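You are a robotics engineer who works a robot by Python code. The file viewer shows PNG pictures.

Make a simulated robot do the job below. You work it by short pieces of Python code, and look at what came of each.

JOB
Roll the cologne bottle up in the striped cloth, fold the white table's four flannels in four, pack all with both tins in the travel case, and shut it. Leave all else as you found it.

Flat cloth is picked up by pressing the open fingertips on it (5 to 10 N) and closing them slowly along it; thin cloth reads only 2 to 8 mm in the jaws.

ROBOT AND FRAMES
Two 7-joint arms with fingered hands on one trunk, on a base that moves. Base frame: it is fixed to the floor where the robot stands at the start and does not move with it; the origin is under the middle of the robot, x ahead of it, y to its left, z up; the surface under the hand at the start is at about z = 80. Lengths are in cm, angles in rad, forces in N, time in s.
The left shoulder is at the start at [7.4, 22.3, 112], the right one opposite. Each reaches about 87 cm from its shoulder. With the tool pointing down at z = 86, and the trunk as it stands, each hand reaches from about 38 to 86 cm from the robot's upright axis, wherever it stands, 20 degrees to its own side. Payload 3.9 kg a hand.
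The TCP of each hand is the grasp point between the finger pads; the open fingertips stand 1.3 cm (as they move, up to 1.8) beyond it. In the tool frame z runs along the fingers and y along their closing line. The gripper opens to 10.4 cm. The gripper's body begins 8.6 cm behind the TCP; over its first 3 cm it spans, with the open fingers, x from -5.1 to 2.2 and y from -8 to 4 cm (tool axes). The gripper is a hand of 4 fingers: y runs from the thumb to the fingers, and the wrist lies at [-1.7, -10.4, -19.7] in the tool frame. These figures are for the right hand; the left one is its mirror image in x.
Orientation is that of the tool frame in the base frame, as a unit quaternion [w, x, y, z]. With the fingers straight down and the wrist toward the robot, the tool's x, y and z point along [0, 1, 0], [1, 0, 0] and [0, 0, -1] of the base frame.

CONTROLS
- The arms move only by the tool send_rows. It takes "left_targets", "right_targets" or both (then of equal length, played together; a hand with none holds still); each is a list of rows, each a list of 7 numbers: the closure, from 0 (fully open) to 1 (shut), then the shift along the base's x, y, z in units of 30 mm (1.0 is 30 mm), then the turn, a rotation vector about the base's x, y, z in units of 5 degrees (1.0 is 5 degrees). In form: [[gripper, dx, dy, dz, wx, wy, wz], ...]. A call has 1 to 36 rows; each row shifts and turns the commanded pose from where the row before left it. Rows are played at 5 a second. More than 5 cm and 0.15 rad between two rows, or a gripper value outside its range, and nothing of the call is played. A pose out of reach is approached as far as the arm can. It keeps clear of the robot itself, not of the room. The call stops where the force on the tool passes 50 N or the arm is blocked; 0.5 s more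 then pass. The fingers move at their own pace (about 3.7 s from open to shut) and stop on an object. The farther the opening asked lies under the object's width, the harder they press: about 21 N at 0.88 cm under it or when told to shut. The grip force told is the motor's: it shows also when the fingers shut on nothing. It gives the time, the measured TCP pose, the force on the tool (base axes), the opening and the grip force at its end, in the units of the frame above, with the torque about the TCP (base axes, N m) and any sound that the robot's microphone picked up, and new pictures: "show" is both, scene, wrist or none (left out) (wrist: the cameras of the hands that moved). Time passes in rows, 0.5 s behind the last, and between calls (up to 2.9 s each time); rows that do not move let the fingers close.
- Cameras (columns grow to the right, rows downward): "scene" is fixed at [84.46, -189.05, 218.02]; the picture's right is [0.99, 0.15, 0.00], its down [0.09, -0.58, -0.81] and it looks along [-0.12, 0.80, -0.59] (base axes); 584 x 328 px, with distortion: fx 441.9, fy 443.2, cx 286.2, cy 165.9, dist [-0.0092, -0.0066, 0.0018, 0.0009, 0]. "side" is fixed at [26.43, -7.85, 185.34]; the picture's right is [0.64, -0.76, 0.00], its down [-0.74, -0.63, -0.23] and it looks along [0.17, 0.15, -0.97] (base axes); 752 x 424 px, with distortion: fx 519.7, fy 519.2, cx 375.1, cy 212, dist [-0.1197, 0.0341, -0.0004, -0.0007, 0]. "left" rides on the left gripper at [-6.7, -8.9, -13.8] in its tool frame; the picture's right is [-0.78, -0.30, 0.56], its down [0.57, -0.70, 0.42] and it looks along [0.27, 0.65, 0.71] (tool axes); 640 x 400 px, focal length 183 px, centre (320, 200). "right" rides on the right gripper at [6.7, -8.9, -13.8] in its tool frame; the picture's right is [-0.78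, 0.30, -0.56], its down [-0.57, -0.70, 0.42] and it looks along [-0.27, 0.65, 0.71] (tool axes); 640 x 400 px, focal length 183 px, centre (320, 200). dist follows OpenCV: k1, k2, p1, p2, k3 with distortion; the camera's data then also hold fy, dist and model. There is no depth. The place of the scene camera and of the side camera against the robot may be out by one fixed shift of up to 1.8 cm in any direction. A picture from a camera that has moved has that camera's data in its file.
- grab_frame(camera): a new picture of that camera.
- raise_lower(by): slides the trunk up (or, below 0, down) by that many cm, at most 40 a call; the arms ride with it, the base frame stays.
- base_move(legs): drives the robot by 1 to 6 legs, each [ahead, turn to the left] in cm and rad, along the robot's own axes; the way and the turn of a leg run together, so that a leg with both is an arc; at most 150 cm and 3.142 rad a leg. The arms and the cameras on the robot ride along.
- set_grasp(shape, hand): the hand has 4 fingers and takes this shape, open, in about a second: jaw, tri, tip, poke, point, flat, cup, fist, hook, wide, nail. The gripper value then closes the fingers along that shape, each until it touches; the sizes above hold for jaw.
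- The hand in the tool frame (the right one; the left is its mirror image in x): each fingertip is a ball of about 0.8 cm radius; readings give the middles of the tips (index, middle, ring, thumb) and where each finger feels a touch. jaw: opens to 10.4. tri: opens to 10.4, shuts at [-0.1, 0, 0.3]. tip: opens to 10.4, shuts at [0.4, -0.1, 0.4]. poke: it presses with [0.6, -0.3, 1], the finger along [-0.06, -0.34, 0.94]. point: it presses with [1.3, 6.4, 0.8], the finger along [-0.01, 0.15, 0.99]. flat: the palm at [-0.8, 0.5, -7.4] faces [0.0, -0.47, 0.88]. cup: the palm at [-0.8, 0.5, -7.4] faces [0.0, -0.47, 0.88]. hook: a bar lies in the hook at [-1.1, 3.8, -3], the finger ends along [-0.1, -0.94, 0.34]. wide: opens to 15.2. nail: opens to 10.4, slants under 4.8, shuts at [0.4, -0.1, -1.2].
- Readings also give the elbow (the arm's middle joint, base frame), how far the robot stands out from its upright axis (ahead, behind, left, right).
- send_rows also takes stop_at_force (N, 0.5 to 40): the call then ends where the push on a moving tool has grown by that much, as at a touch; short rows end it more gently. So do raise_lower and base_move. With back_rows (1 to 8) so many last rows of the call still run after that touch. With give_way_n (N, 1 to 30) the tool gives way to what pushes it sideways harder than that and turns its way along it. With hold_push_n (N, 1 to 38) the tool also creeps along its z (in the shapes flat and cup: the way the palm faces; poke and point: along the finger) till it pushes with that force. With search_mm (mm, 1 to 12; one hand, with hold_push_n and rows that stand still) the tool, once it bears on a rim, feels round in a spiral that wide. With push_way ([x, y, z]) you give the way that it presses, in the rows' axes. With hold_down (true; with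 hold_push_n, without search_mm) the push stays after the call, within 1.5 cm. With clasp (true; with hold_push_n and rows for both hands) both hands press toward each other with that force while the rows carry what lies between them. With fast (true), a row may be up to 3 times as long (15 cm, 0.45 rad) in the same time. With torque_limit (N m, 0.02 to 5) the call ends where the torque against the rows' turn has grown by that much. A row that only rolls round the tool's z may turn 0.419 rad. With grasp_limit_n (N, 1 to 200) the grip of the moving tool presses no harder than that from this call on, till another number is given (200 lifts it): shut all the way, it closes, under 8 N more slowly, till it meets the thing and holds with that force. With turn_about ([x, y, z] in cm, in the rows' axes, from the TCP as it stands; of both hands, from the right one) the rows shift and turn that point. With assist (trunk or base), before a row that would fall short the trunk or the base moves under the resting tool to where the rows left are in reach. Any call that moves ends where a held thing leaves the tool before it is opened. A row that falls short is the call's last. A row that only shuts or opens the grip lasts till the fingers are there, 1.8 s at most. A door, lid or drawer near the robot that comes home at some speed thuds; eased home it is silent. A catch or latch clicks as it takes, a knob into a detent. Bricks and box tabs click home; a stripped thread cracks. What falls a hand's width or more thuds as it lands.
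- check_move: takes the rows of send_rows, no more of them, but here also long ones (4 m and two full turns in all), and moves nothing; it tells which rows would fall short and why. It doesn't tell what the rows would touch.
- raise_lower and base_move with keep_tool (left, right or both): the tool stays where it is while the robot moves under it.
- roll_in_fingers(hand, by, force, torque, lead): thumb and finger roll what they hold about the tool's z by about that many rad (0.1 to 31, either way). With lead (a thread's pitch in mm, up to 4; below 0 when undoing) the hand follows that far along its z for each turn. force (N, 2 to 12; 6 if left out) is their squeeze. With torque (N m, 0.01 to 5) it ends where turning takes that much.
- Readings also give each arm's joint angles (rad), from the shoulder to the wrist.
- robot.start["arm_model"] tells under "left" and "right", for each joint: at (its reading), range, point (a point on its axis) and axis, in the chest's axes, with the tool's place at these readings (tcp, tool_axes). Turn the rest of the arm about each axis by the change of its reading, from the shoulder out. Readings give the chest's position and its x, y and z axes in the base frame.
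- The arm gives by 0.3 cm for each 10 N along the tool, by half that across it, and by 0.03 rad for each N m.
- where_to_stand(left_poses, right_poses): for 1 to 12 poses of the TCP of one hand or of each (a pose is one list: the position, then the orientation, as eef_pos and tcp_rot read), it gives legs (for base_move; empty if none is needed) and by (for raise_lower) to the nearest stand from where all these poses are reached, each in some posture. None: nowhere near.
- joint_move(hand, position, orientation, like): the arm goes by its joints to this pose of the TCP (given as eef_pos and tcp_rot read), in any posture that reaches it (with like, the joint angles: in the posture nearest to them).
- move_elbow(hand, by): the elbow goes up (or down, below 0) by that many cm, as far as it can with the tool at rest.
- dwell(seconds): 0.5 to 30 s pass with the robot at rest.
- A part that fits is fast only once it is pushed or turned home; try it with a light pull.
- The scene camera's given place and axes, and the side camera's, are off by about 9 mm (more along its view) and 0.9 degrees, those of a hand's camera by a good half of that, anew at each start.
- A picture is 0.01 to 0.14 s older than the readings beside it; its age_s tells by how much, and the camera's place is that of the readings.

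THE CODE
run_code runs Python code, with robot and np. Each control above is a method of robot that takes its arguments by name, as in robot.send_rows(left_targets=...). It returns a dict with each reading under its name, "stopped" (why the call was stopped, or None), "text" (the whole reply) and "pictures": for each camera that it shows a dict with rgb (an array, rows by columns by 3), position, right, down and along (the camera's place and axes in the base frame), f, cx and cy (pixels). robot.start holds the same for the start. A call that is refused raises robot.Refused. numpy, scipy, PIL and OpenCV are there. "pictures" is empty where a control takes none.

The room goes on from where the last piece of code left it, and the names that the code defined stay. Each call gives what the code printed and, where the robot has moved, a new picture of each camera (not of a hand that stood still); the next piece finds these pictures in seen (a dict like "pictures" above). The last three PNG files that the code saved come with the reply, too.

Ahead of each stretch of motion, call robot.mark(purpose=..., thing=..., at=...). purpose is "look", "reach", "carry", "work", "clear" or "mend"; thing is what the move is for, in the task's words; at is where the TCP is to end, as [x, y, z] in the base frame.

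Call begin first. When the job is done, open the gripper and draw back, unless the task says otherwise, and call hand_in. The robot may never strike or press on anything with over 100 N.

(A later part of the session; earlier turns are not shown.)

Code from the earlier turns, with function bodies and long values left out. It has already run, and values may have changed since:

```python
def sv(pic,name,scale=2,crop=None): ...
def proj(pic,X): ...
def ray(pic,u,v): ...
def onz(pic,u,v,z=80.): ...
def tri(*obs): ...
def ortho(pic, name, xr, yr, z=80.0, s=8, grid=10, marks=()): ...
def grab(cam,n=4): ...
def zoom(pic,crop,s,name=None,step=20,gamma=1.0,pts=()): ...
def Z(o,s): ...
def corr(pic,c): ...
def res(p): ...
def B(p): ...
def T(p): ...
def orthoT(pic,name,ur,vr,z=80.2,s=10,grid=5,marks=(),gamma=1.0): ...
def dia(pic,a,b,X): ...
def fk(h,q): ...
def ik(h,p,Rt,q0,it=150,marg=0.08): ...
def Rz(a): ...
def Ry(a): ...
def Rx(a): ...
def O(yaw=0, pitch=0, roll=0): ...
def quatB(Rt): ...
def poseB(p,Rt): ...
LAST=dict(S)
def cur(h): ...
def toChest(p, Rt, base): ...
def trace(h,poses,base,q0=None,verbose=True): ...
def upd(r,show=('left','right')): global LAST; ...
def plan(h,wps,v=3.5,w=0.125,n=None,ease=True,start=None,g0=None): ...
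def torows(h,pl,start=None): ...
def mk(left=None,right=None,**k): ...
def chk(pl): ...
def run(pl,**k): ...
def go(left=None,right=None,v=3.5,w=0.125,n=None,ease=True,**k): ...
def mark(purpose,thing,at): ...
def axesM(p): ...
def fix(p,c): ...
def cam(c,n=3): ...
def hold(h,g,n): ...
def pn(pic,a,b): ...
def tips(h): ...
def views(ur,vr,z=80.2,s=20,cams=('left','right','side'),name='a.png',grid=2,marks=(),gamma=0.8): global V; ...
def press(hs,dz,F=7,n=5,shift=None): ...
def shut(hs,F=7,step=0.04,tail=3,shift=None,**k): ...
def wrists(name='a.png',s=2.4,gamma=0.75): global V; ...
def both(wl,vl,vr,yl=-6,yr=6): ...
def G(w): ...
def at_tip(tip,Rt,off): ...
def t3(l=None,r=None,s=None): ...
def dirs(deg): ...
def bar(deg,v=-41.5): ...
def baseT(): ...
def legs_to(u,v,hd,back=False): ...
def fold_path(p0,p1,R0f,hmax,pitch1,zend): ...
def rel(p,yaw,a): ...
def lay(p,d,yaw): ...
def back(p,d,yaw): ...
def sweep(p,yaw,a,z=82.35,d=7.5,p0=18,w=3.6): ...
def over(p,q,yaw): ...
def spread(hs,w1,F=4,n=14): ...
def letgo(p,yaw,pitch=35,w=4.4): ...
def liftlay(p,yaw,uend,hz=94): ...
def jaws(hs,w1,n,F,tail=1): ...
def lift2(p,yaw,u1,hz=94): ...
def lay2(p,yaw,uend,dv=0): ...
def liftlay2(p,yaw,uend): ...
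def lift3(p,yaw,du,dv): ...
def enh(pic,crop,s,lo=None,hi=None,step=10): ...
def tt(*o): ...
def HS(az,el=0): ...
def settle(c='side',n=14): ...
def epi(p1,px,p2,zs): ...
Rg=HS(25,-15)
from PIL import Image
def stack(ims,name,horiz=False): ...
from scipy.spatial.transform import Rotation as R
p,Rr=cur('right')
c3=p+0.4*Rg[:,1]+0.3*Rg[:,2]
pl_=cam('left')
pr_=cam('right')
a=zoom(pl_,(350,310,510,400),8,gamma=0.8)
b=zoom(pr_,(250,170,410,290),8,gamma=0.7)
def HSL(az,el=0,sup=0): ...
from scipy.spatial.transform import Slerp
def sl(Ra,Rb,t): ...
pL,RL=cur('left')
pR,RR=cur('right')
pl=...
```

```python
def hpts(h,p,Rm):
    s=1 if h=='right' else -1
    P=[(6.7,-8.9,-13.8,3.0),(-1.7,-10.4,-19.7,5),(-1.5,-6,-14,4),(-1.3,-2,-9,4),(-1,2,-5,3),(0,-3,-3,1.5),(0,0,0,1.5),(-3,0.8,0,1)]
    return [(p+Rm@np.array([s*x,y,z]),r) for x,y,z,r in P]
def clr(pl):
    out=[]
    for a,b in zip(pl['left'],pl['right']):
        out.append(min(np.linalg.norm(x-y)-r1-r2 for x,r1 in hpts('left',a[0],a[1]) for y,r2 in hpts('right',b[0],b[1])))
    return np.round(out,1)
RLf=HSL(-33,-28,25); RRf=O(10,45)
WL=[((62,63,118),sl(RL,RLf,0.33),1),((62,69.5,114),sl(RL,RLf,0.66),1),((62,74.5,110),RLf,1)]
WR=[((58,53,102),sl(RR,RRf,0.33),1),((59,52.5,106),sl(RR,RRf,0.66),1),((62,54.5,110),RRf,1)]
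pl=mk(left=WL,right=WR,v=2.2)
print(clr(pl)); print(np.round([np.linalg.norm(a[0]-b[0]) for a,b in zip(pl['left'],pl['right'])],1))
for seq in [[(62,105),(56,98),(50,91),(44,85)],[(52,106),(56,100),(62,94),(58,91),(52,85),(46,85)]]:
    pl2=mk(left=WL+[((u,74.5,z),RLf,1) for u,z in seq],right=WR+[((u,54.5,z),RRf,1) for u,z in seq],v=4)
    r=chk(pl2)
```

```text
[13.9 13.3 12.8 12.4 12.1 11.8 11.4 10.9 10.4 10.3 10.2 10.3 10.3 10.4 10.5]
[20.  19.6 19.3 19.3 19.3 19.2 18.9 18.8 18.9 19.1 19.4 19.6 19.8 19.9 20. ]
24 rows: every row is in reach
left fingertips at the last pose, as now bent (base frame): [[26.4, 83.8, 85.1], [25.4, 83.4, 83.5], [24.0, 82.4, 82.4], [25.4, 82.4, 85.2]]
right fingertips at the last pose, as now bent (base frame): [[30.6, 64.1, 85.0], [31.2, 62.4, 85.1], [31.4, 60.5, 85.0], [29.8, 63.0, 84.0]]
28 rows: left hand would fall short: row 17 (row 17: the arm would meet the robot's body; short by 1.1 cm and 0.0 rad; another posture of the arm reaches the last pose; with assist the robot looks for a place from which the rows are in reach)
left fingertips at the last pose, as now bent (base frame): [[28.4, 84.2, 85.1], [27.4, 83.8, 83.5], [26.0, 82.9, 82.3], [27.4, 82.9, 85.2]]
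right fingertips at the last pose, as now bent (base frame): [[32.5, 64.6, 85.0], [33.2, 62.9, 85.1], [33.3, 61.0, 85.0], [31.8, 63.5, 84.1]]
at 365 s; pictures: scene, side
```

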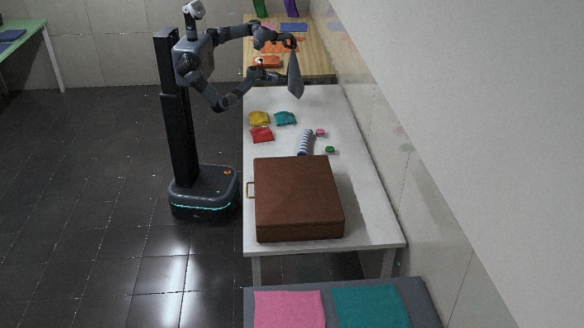

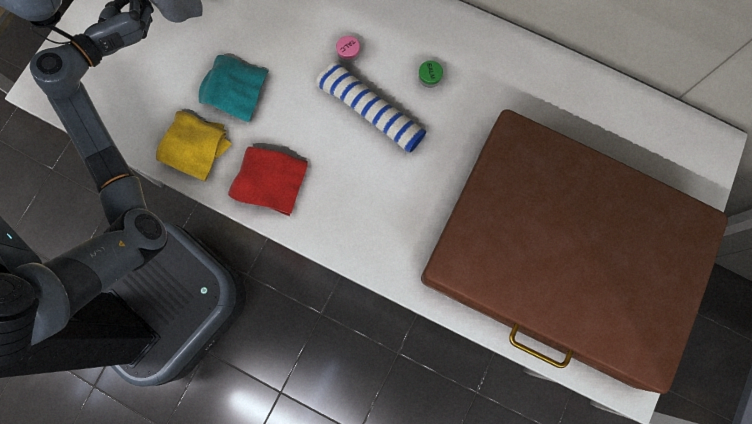

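```python
plA={h:pl[h][:6] for h in pl}; plB={h:pl[h][6:] for h in pl}
mark('work','grey flannel',plA['right'][-1][0])
r=run(plA)
wrists('w.png')
```

```text
t 367.3 stopped: None
  left [ 62.    64.15 117.45] z [ 0.52 -0.13 -0.84] y [0.62 0.74 0.27] F [ 0.09  0.39 -0.4 ] w 0.74 gf 20.6 elb [ 34.77  92.53 120.5 ]
  right [ 58.12  52.8  102.55] z [ 0.79  0.39 -0.48] y [ 0.6  -0.66  0.45] F [-0.31 -0.44  0.8 ] w 0.0 gf 21.1 elb [17.87 22.78 98.7 ]
   > left joints allow a turn about the tool's z of: [1.571, -0.698]
   > right joints allow a turn about the tool's z of: [1.047, -3.665]
at 368 s; pictures: scene, right, left, side, w.png
```

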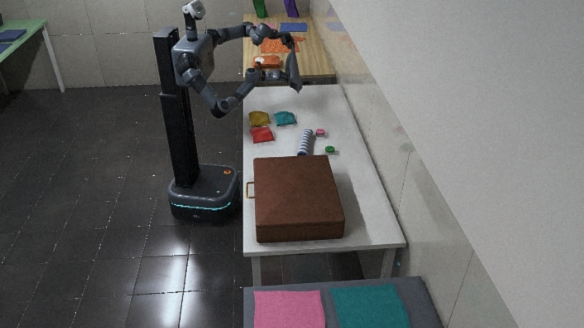

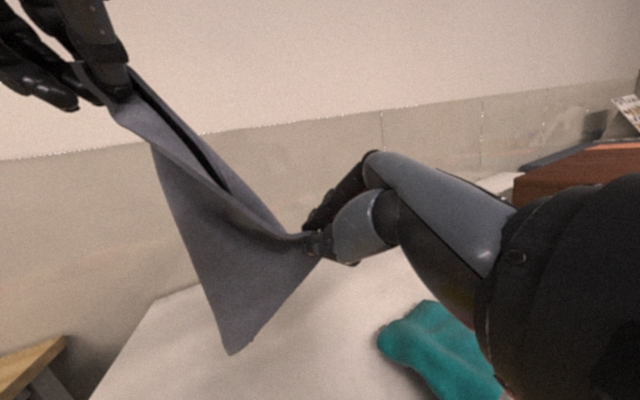

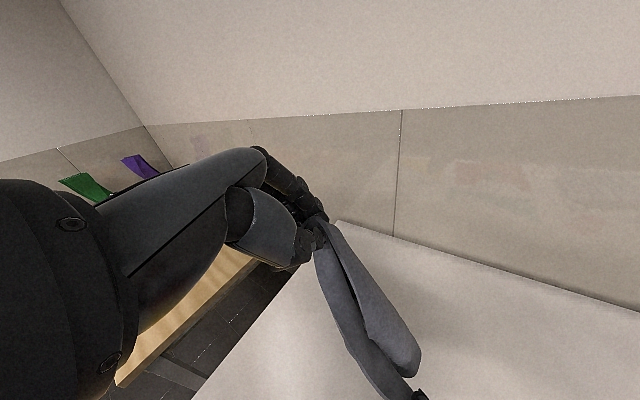

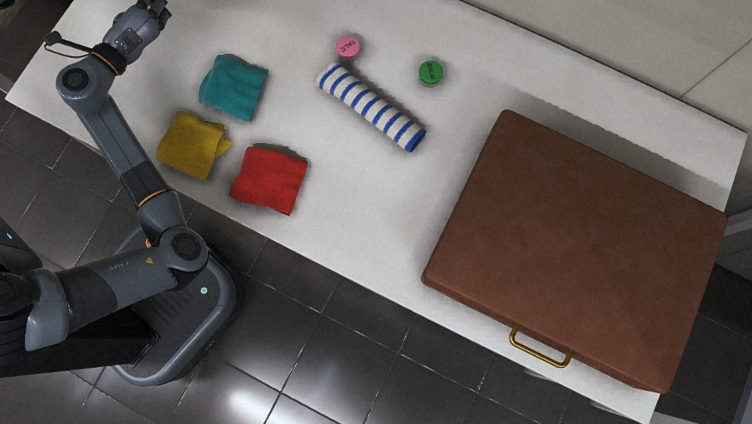

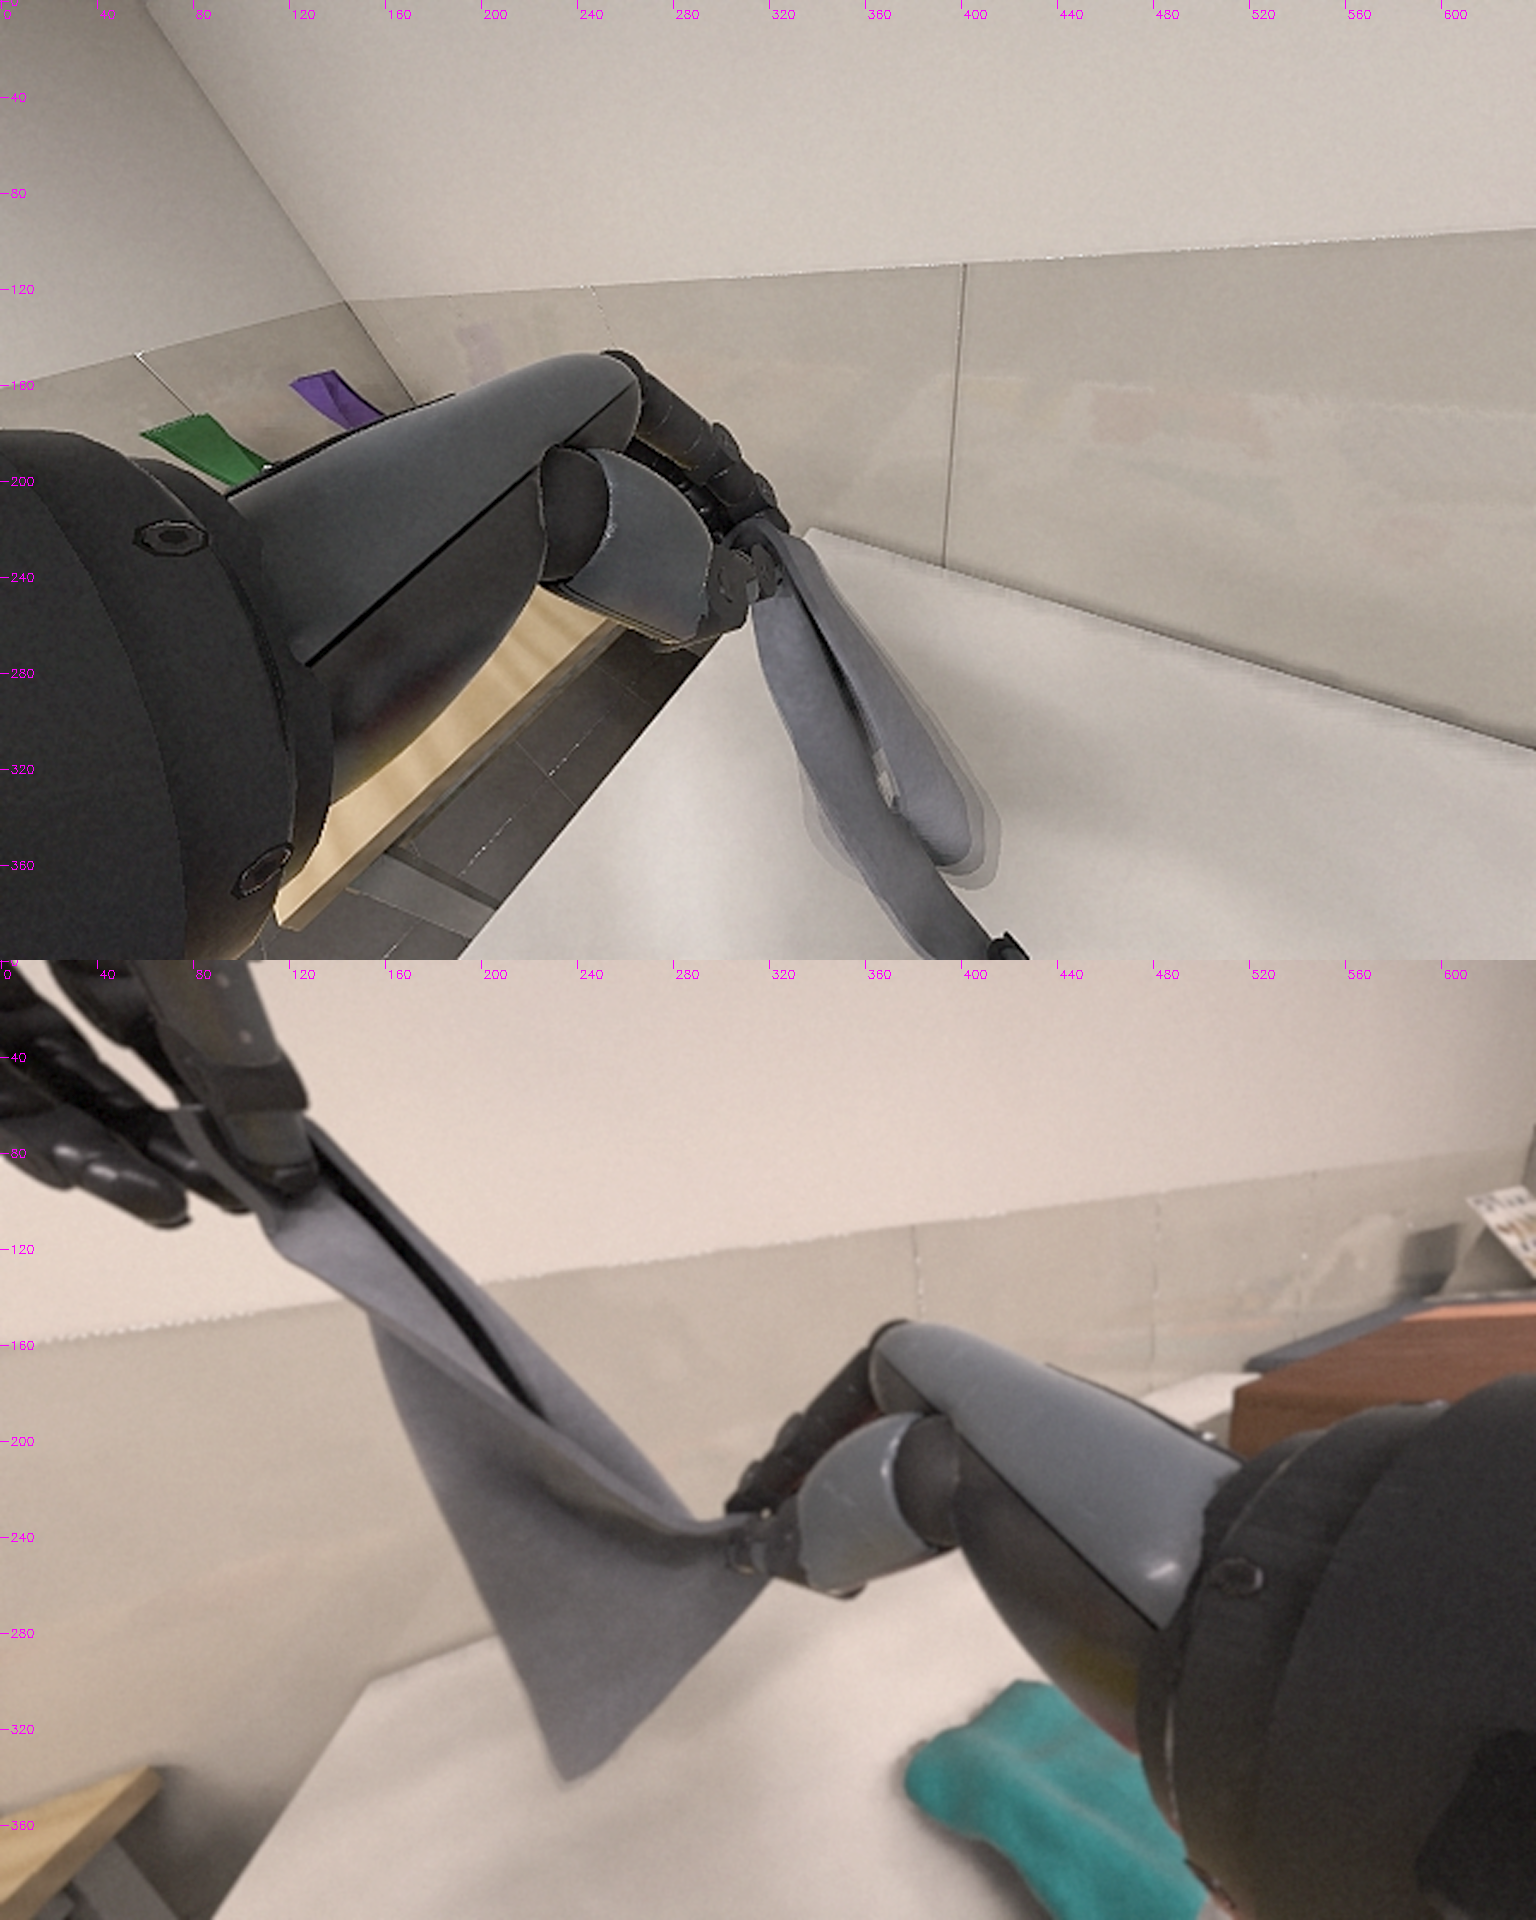

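```python
mark('work','grey flannel',plB['right'][-1][0])
r=run(plB)
settle('right')
wrists('w.png')
```

```text
t 370.4 stopped: None
  left [ 62.    74.58 110.03] z [ 0.74 -0.48 -0.47] y [ 0.33  0.87 -0.37] F [ 0.53  0.49 -0.1 ] w 0.74 gf 21.2 elb [ 21.85 100.79 111.69]
  right [ 62.01  54.53 110.02] z [ 0.69  0.13 -0.71] y [0.7  0.12 0.71] F [ 0.   0.  -0.1] w 0.0 gf 20.8 elb [ 25.26  18.95 110.8 ]
   > left joints allow a turn about the tool's z of: [1.571, -0.698]
   > right joints allow a turn about the tool's z of: [1.745, -2.793]
settle 9 6.1
at 371 s; pictures: scene, right, left, side, w.png
```

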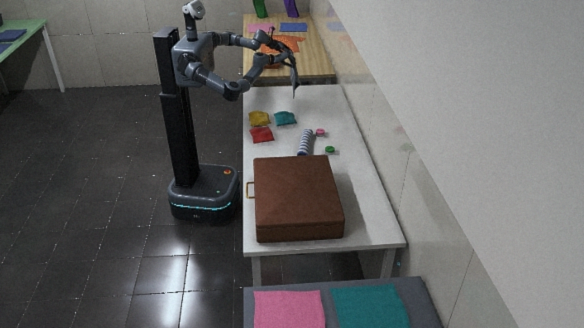

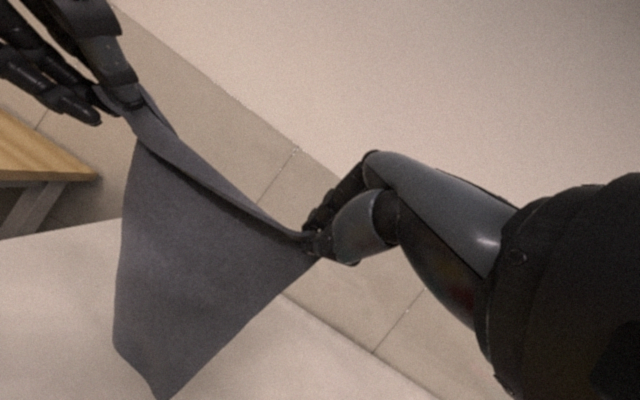

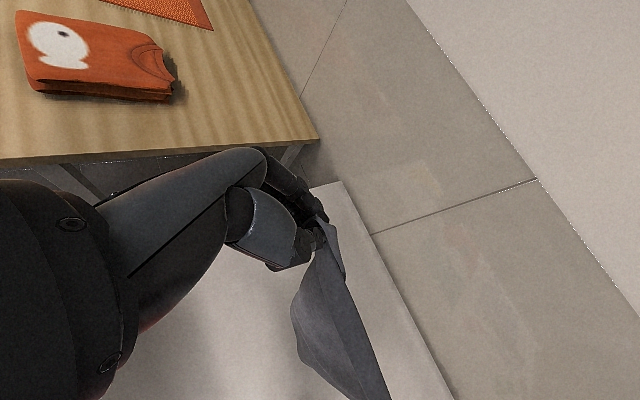

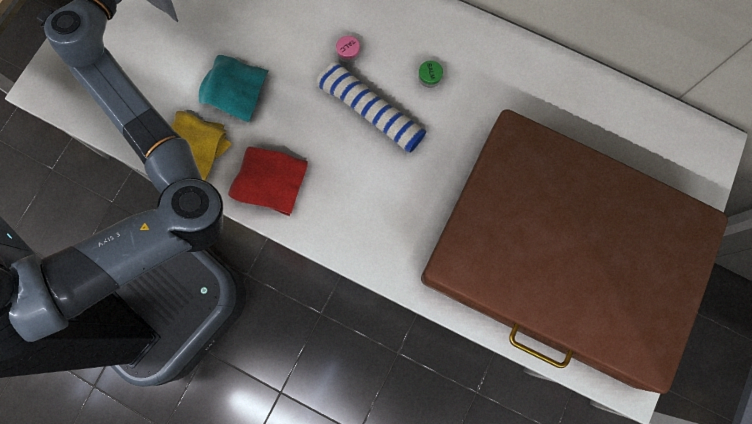

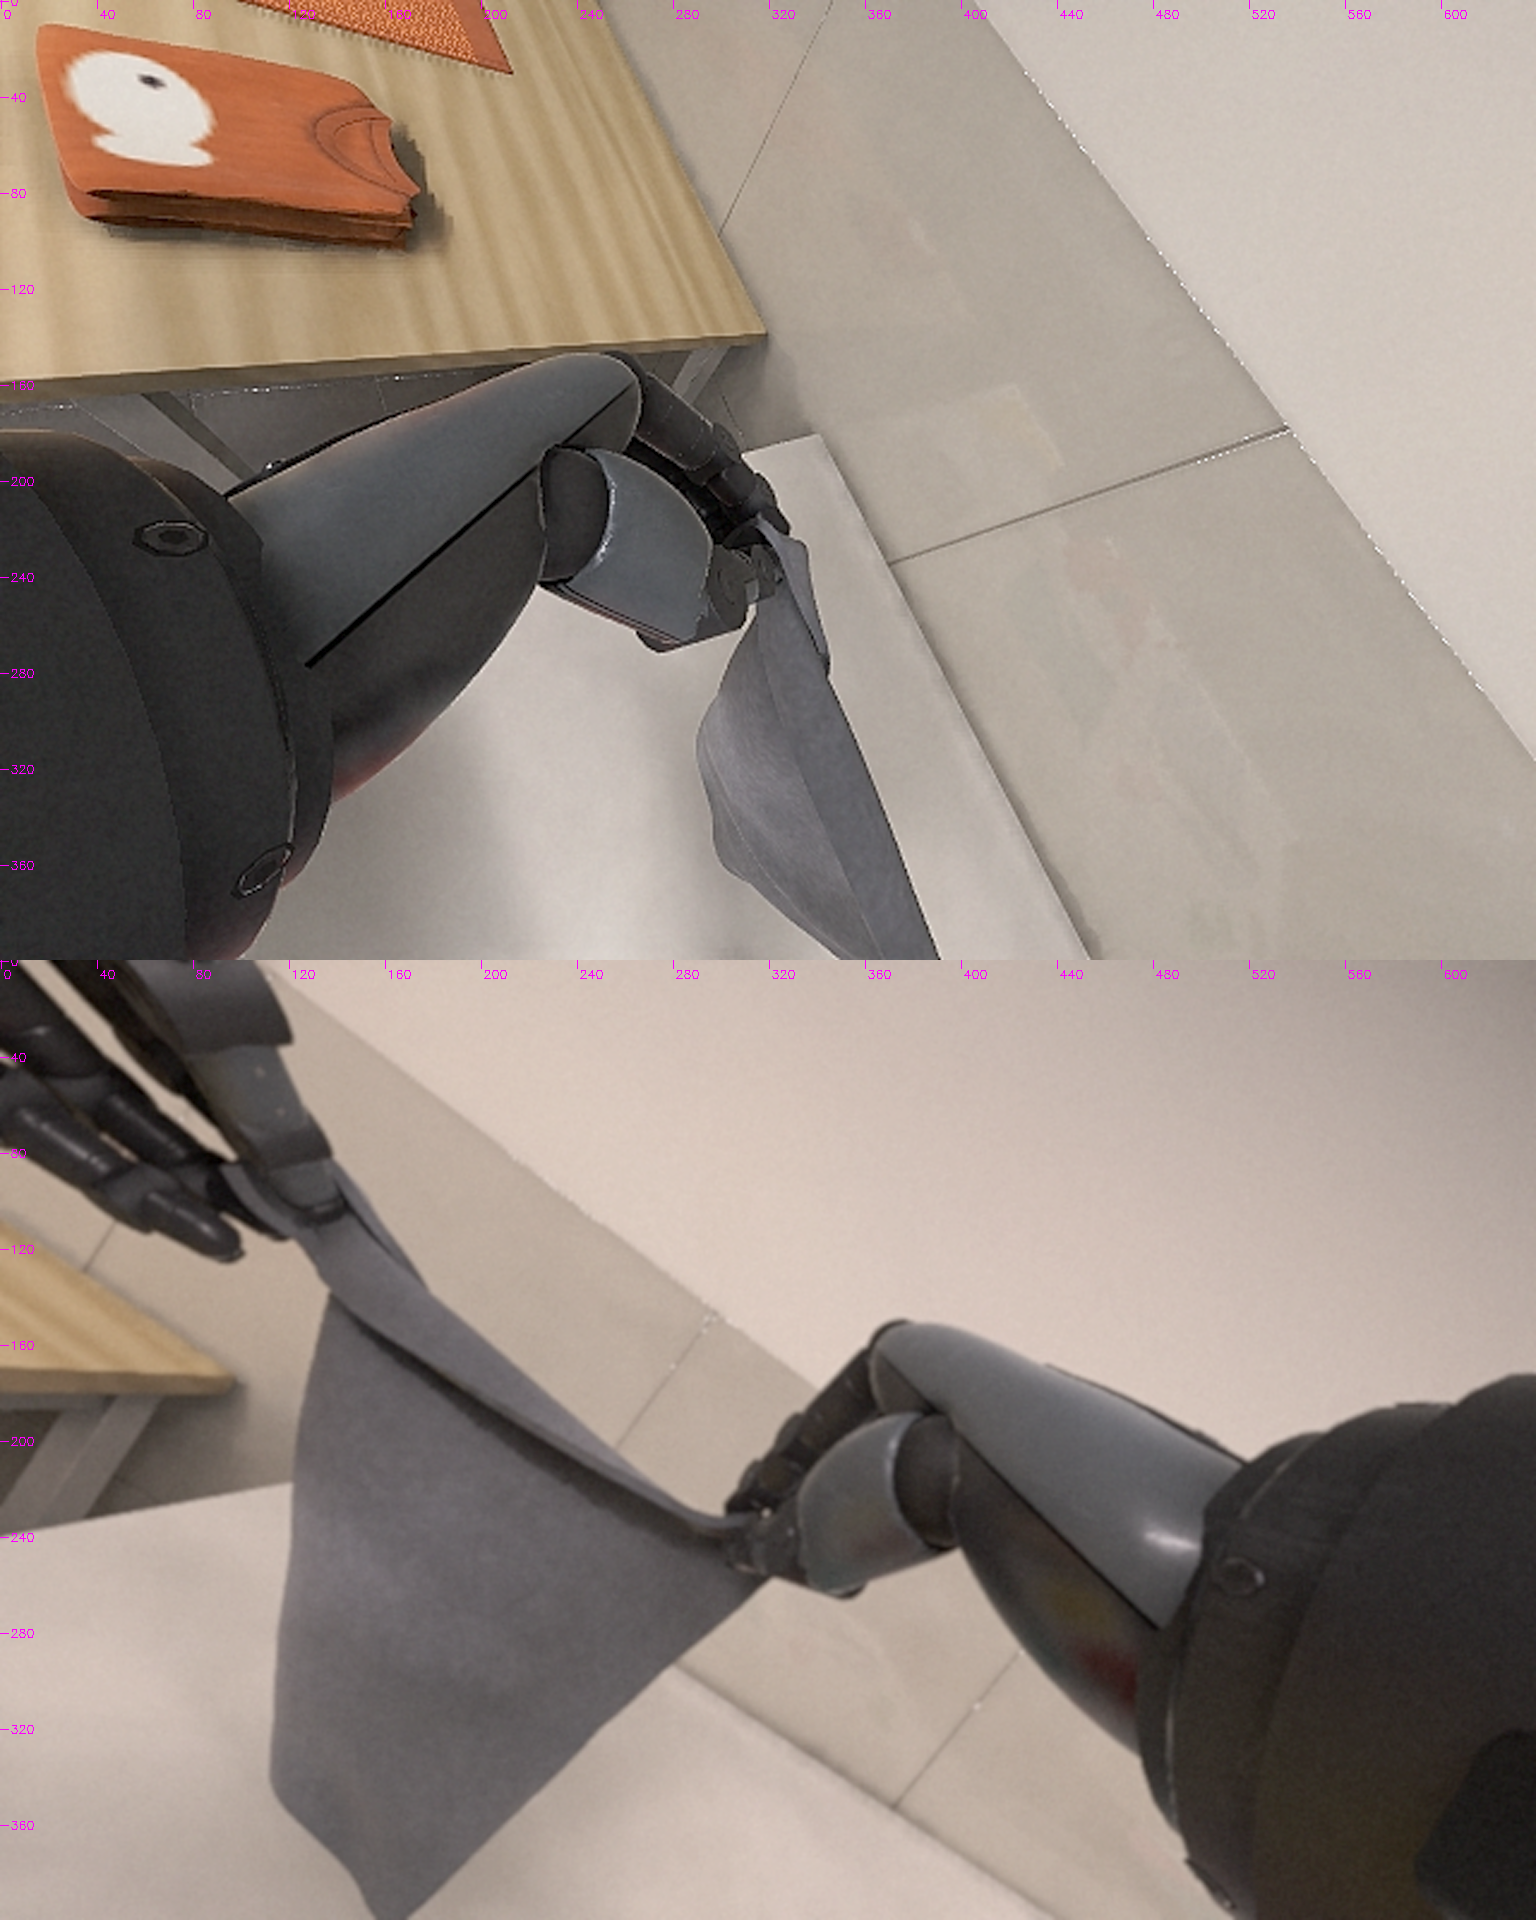

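```python
import cv2
from PIL import ImageDraw
def vplane(pic,u0,vr,zr,s=25,gamma=0.7):
    vs=np.arange(vr[1],vr[0],-1/s); zs=np.arange(zr[1],zr[0],-1/s)
    VV,ZZ=np.meshgrid(vs,zs)
    P=np.stack([np.full_like(VV,u0),VV,ZZ],-1).reshape(-1,3)
    Pb=np.array([B(np.array([1.,0,0]))-B(np.zeros(3)),B(np.array([0,1.,0]))-B(np.zeros(3)),[0,0,1.]])
    Pb=P@Pb+B(np.zeros(3))
    d=Pb-np.array(pic['position']); zc=d@np.array(pic['along'])
    x=d@np.array(pic['right'])/zc*pic['f']+pic['cx']; y=d@np.array(pic['down'])/zc*pic['f']+pic['cy']
    x[zc<0]=-1
    im=cv2.remap(np.asarray(pic['rgb']).astype(np.uint8),x.reshape(VV.shape).astype(np.float32),y.reshape(VV.shape).astype(np.float32),cv2.INTER_CUBIC)
    im=Image.fromarray((255*(im/255.)**gamma).astype(np.uint8)); dr=ImageDraw.Draw(im)
    for v in range(int(vr[0]),int(vr[1]),2): dr.text(((vr[1]-v)*s,0),str(v),fill=(255,0,255)); dr.line([((vr[1]-v)*s,10),((vr[1]-v)*s,20)],fill=(255,0,255))
    for z in range(int(zr[0]),int(zr[1]),2): dr.text((0,(zr[1]-z)*s),str(z),fill=(255,0,255)); dr.line([(15,(zr[1]-z)*s),(25,(zr[1]-z)*s)],fill=(255,0,255))
    return im
pl_=cam('left'); pr_=cam('right'); sc=cam('scene'); sd=cam('side')
a=vplane(pl_,63,(48,84),(80,114)); b=vplane(pr_,63,(48,84),(80,114))
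stack([a,b],'a.png',True)
stack([zoom(sc,(260,40,330,120),10,gamma=0.7),zoom(sd,(110,0,210,50),10,gamma=0.7)],'b.png',True)
```

```text
at 371 s; pictures: a.png, b.png
```

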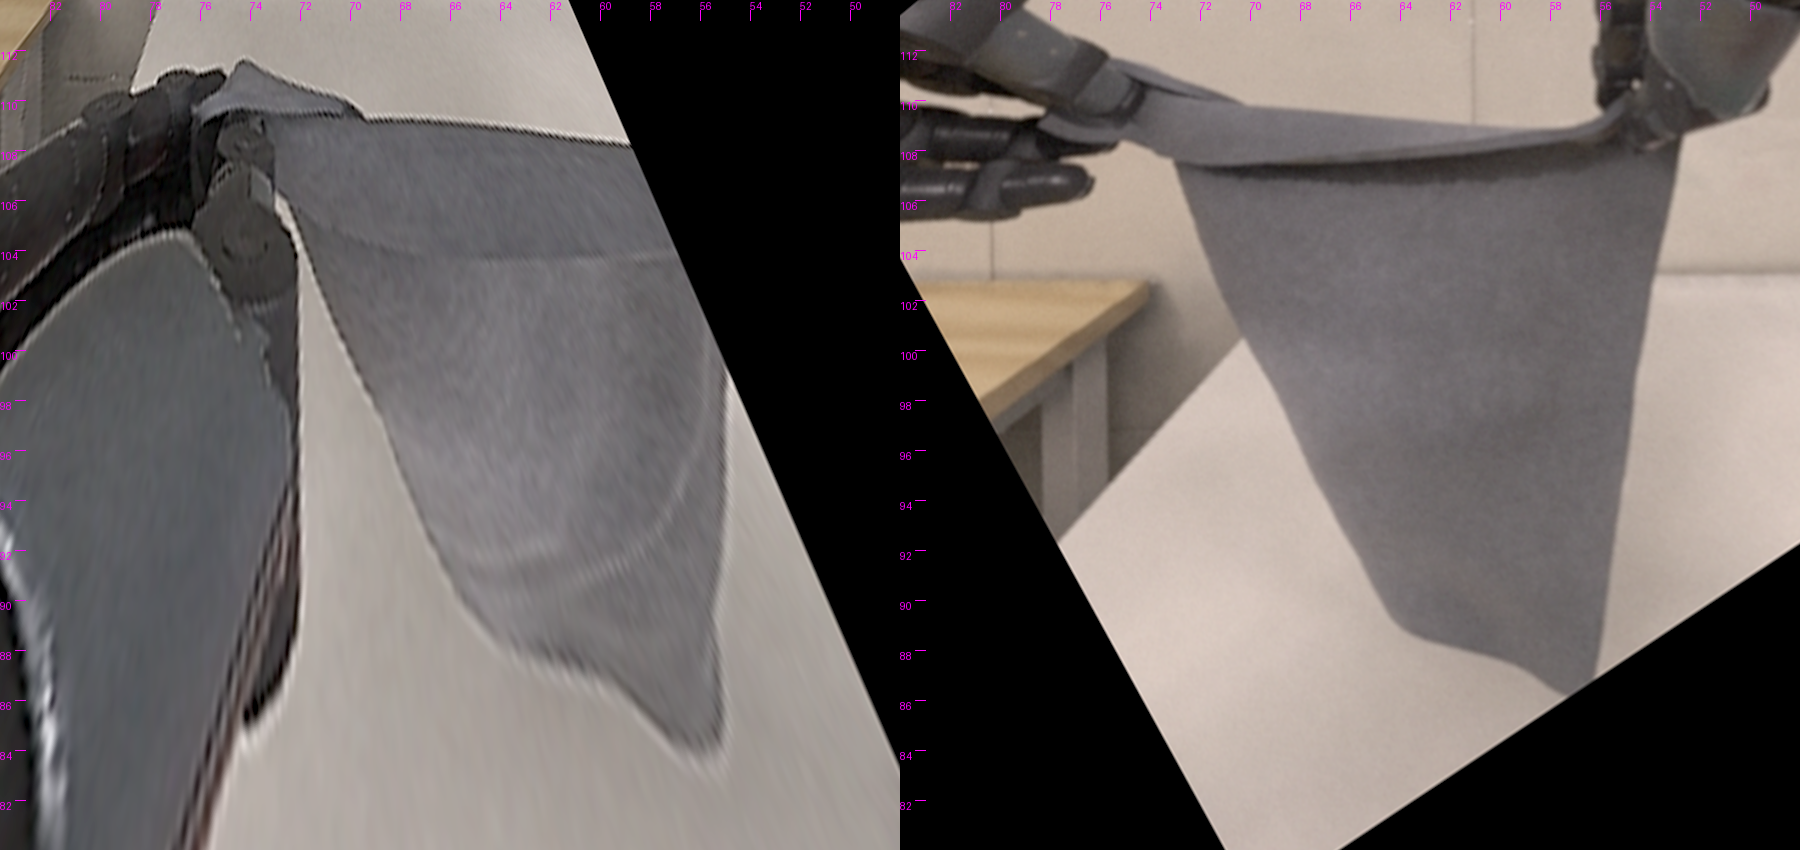

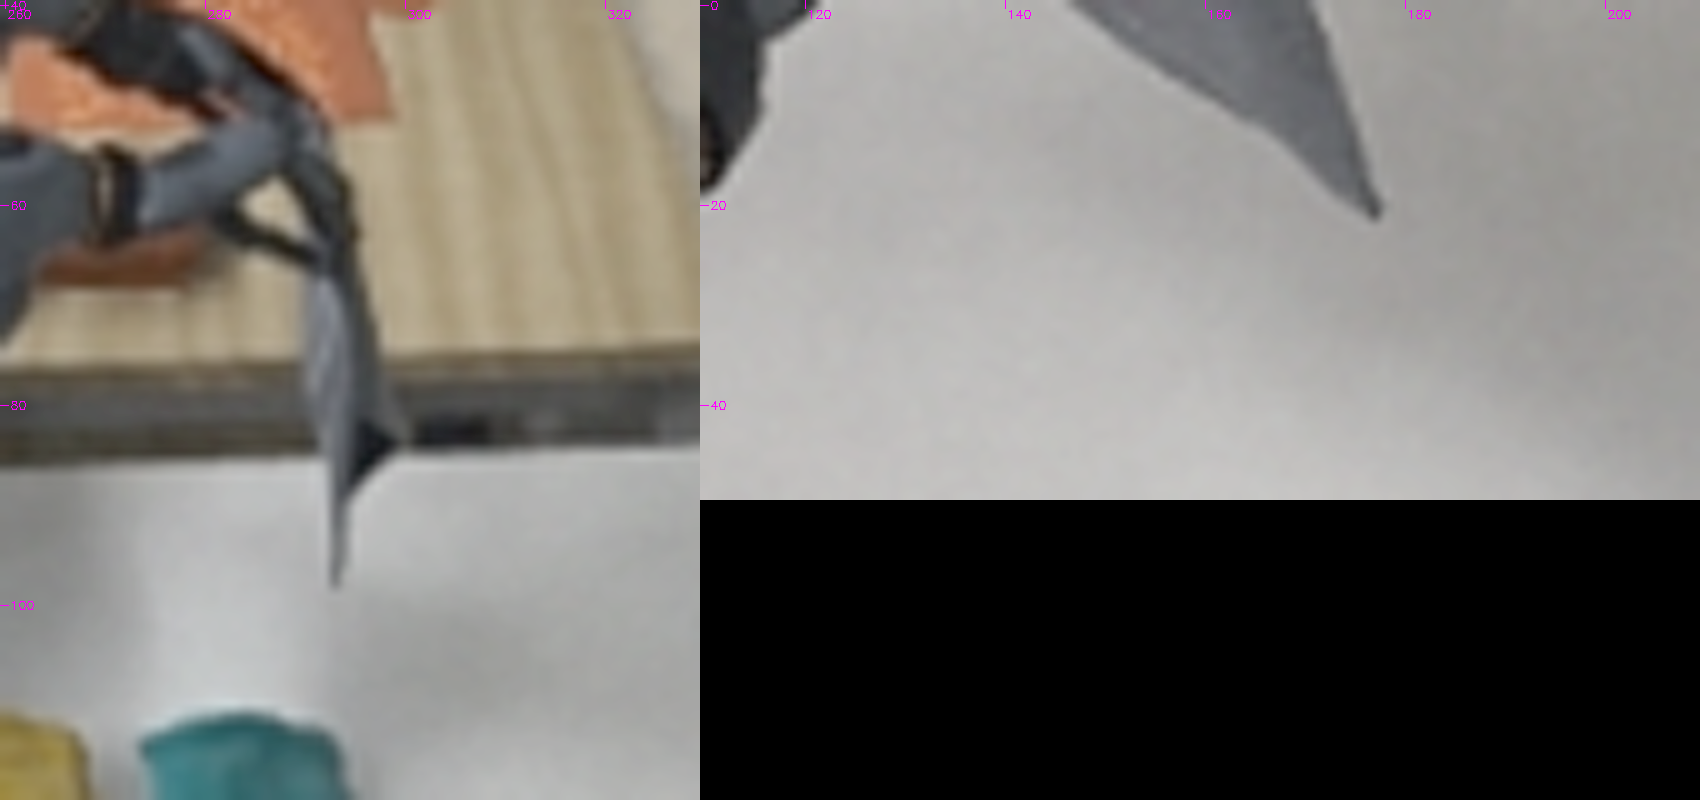

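```python
pL,RL=cur('left'); pR,RR=cur('right')
Rid=np.column_stack([np.array([0,-1,1])/2**.5,[-1,0,0],np.array([0,-1,-1])/2**.5])
def ang(Ra,Rb): return np.degrees(R.from_matrix(Ra.T@Rb).magnitude())
print(np.round(LAST['left_joints'],2) if 'left_joints' in LAST else [k for k in LAST if 'joint' in k])
for j in robot.start['arm_model']['left']['joints'] if 'joints' in robot.start['arm_model']['left'] else []: print(j['range'])
import io,contextlib
def ok(pl):
    with contextlib.redirect_stdout(io.StringIO()):
        r=chk(pl)
    return r['text'].split('\n')[0]
res=[]
for az in (-45,-30,-15,0,15):
  for el in (-15,-30,-45,-60):
    for sup in (45,65,85):
        Rm=HSL(az,el,sup)
        t=ok(mk(left=[((62,75.5,110),Rm,1)],v=3))
        res.append((round(ang(Rm,Rid)),az,el,sup,'every row' in t,t[:130]))
for x in sorted(res): 
    if x[4]: print(x[:5])
```

```text
['left_joint angles', 'right_joint angles', "left joints allow a turn about the tool's z of", "right joints allow a turn about the tool's z of"]
(76, -45, -30, 85, True)
(83, -45, -60, 65, True)
(83, -30, -15, 85, True)
(84, -45, -15, 85, True)
(84, -15, -15, 85, True)
(85, -15, -30, 65, True)
(87, -45, -45, 65, True)
(88, -30, -30, 65, True)
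(88, 0, -15, 85, True)
(92, -30, -60, 45, True)
(93, -45, -30, 65, True)
(96, -15, -15, 65, True)
(96, 0, -30, 45, True)
(97, -30, -15, 65, True)
(97, 0, -15, 65, True)
(98, -30, -45, 45, True)
(100, -45, -15, 65, True)
(100, -15, -30, 45, True)
(102, -45, -60, 45, True)
(105, -30, -30, 45, True)
(106, -45, -45, 45, True)
(108, 0, -15, 45, True)
(110, -15, -15, 45, True)
(111, -45, -30, 45, True)
(113, -30, -15, 45, True)
(118, -45, -15, 45, True)
at 371 s; pictures: scene, side
```

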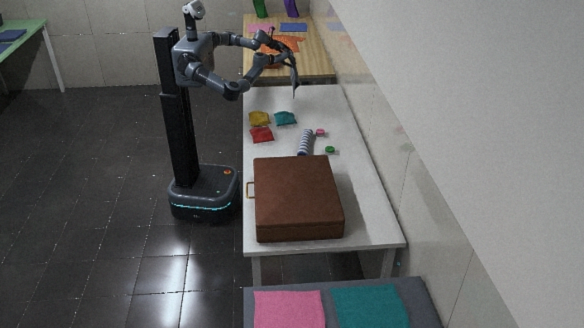

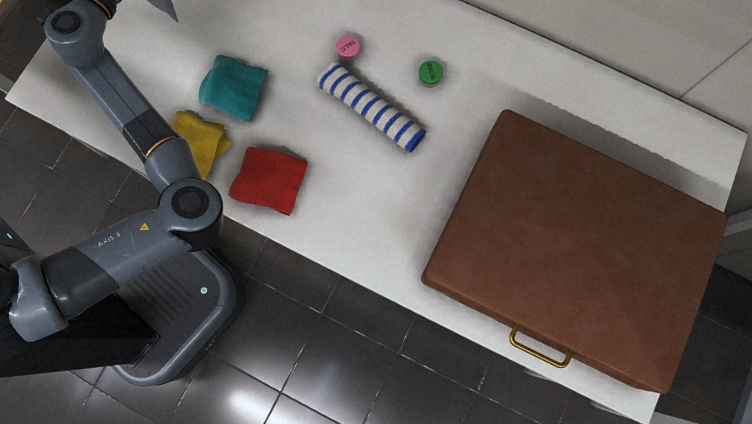

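```python
for az,el,sup in [(-45,-30,85),(-45,-35,90),(-55,-35,95),(-55,-40,90),(-60,-40,100),(-50,-30,100)]:
    Rm=HSL(az,el,sup)
    seq=[(66,110),(66,105),(60,98),(54,91),(47,84)]
    t=ok(mk(left=[((u,75.5,z),Rm,1) for u,z in seq],right=[((u,54.5,z),RRf,1) for u,z in seq],v=3.5))
    print(az,el,sup,round(ang(Rm,Rid)),t[:200])
print(np.round(LAST['left_joint angles'],2))
print(robot.start['arm_model']['left'].keys() if isinstance(robot.start['arm_model']['left'],dict) else type(robot.start['arm_model']['left']))
```

```text
-45 -30 85 76 every row is in reach
-45 -35 90 69 left hand would fall short: row 14, 15, 16, 17, 18, 19, 20, 21, 22 (row 14: the arm would meet the robot's body; short by 2.9 cm and 0.0 rad; another posture of the arm reaches the last pose; with ass
-55 -35 95 68 every row is in reach
-55 -40 90 70 every row is in reach
-60 -40 100 63 every row is in reach
-50 -30 100 64 left hand would fall short: row 15, 16, 17, 18, 19, 20, 21, 22, 23 (row 15: the arm would meet the robot's body; short by 1.0 cm and 0.0 rad; another posture of the arm reaches the last pose; with ass
[ 0.13  1.28 -0.17  2.36  0.45 -1.44  2.84]
dict_keys(['at', 'range', 'point', 'axis', 'slides', 'tcp', 'tool_axes'])
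at 371 s; pictures: scene, side
```

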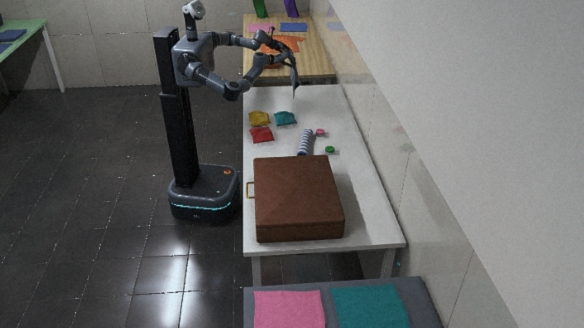

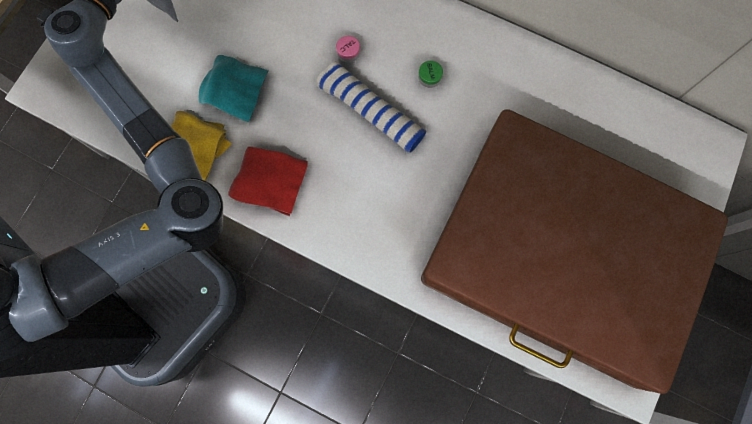

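```python
RLf=HSL(-55,-35,95)
pl=mk(left=[((66,74.8,110),RLf,1)],right=[((66,54.5,110),RRf,1)],v=3.5)
print(clr(pl)); print(ok(pl))
mark('work','grey flannel',(66,74.8,110))
r=run(pl)
settle('right')
pl_=cam('left'); pr_=cam('right'); sc=cam('scene')
a=vplane(pl_,67,(48,84),(80,114)); b=vplane(pr_,67,(48,84),(80,114))
stack([a,b],'a.png',True)
stack([zoom(sc,(260,40,330,120),10,gamma=0.7)],'b.png',True)
```

```text
[10.9 11.7 12.9 13.7 14.6 15.4 15.9 16.4 16.6 16.5 16.5]
every row is in reach
t 374.1 stopped: None
  left [ 65.94  74.75 109.97] z [ 0.47 -0.67 -0.57] y [-0.39  0.42 -0.82] F [ 0.06  0.7  -0.1 ] w 0.74 gf 20.7 elb [ 31.23  94.86 112.59]
  right [ 66.    54.47 110.  ] z [ 0.7   0.12 -0.71] y [0.7  0.12 0.71] F [ 0.18 -0.56  0.4 ] w 0.0 gf 21.4 elb [ 26.38  20.45 111.39]
   > left joints allow a turn about the tool's z of: [6.283, 0.0]
   > right joints allow a turn about the tool's z of: [1.571, -2.967]
settle 13 79.2
at 377 s; pictures: scene, right, left, side, a.png, b.png
```

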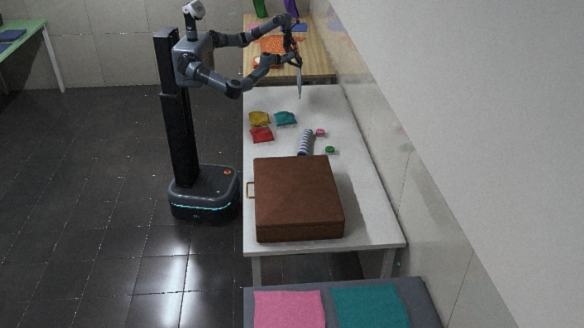

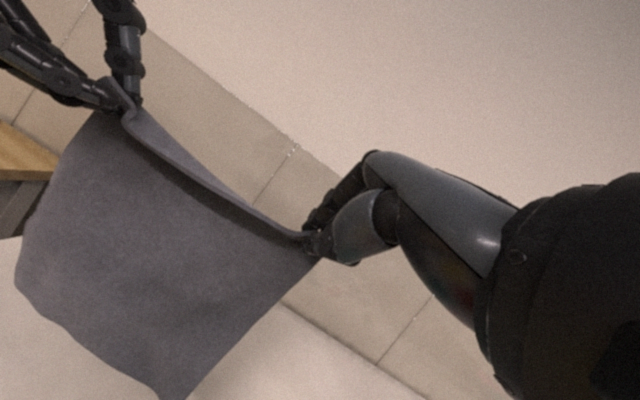

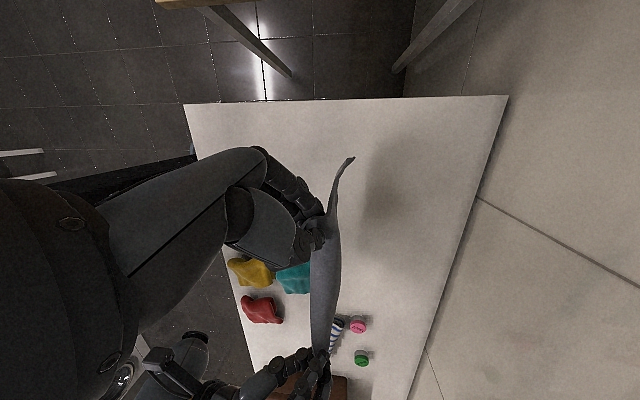

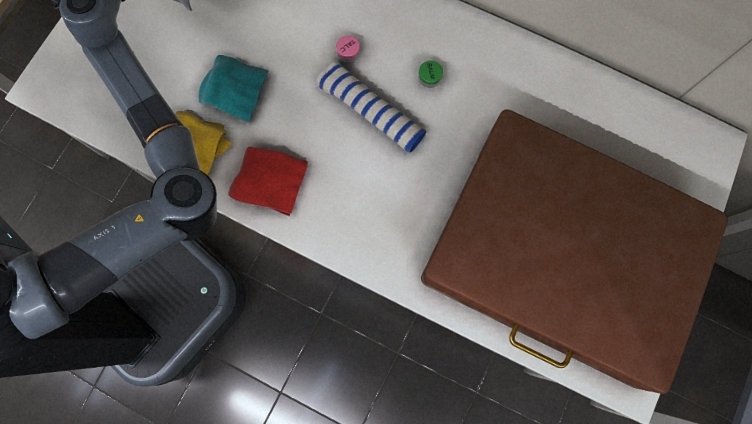

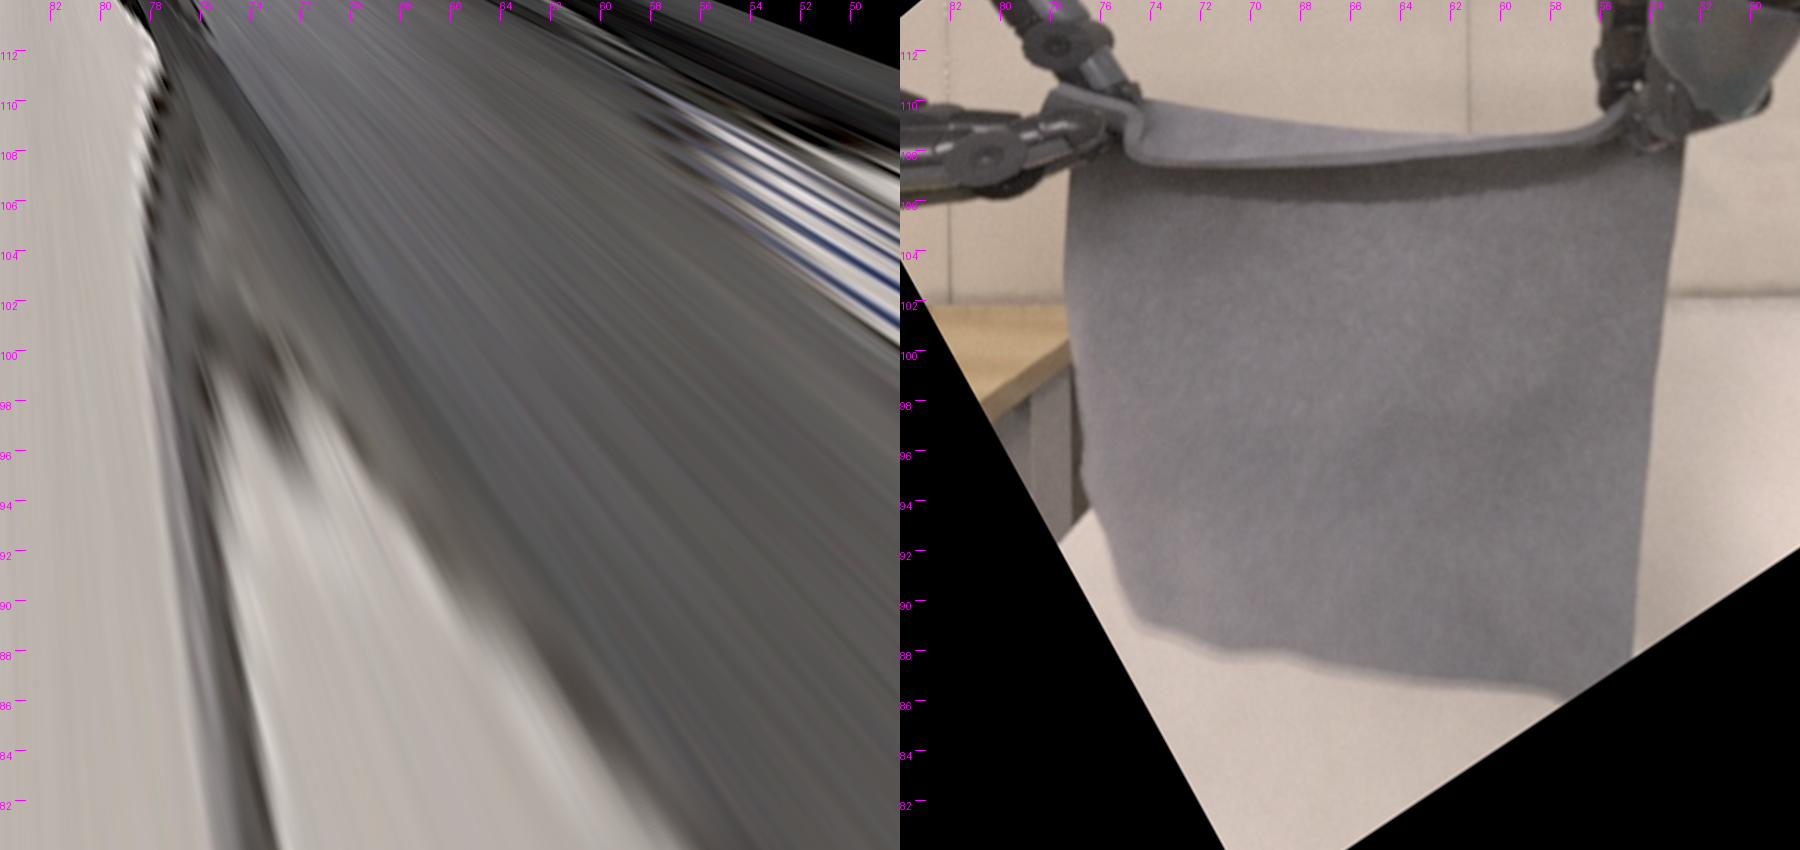

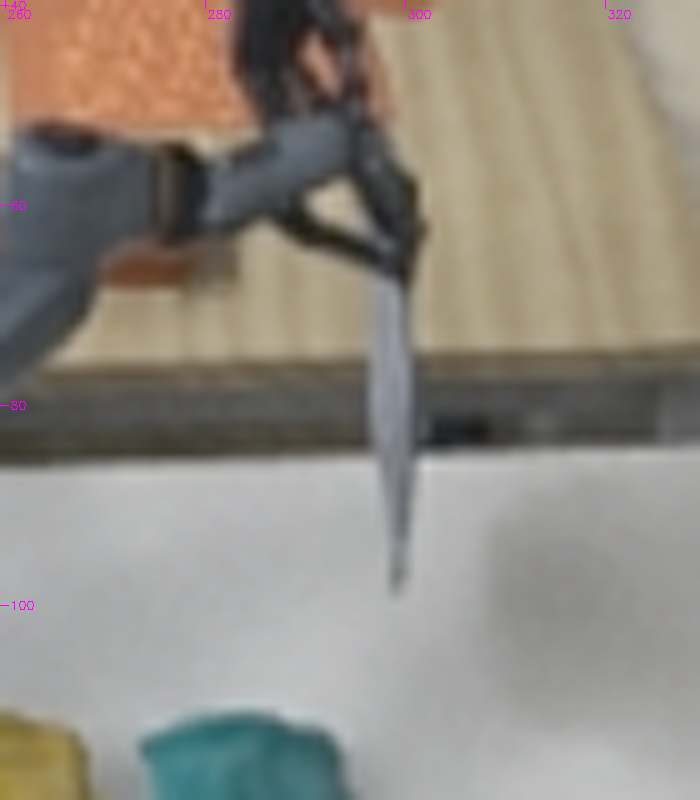

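```python
settle('right')
pl_=cam('left'); pr_=cam('right')
stack([zoom(pl_,(280,130,400,400),4,gamma=0.6),zoom(pr_,(0,60,340,400),4,gamma=0.6)],'a.png',True)
seq=[(63,106),(63,103.4),(66.5,100.8),(70.5,97),(73.5,94),(70,92.5),(66,88.5),(62,84.5)]
pl=mk(left=[((u,74.8,z-0.8),RLf,1) for u,z in seq],right=[((u,54.5,z),RRf,1) for u,z in seq],v=2.2)
print(len(pl['left']),ok(pl))
```

```text
settle 1 6.2
21 every row is in reach
at 377 s; pictures: scene, side, a.png
```

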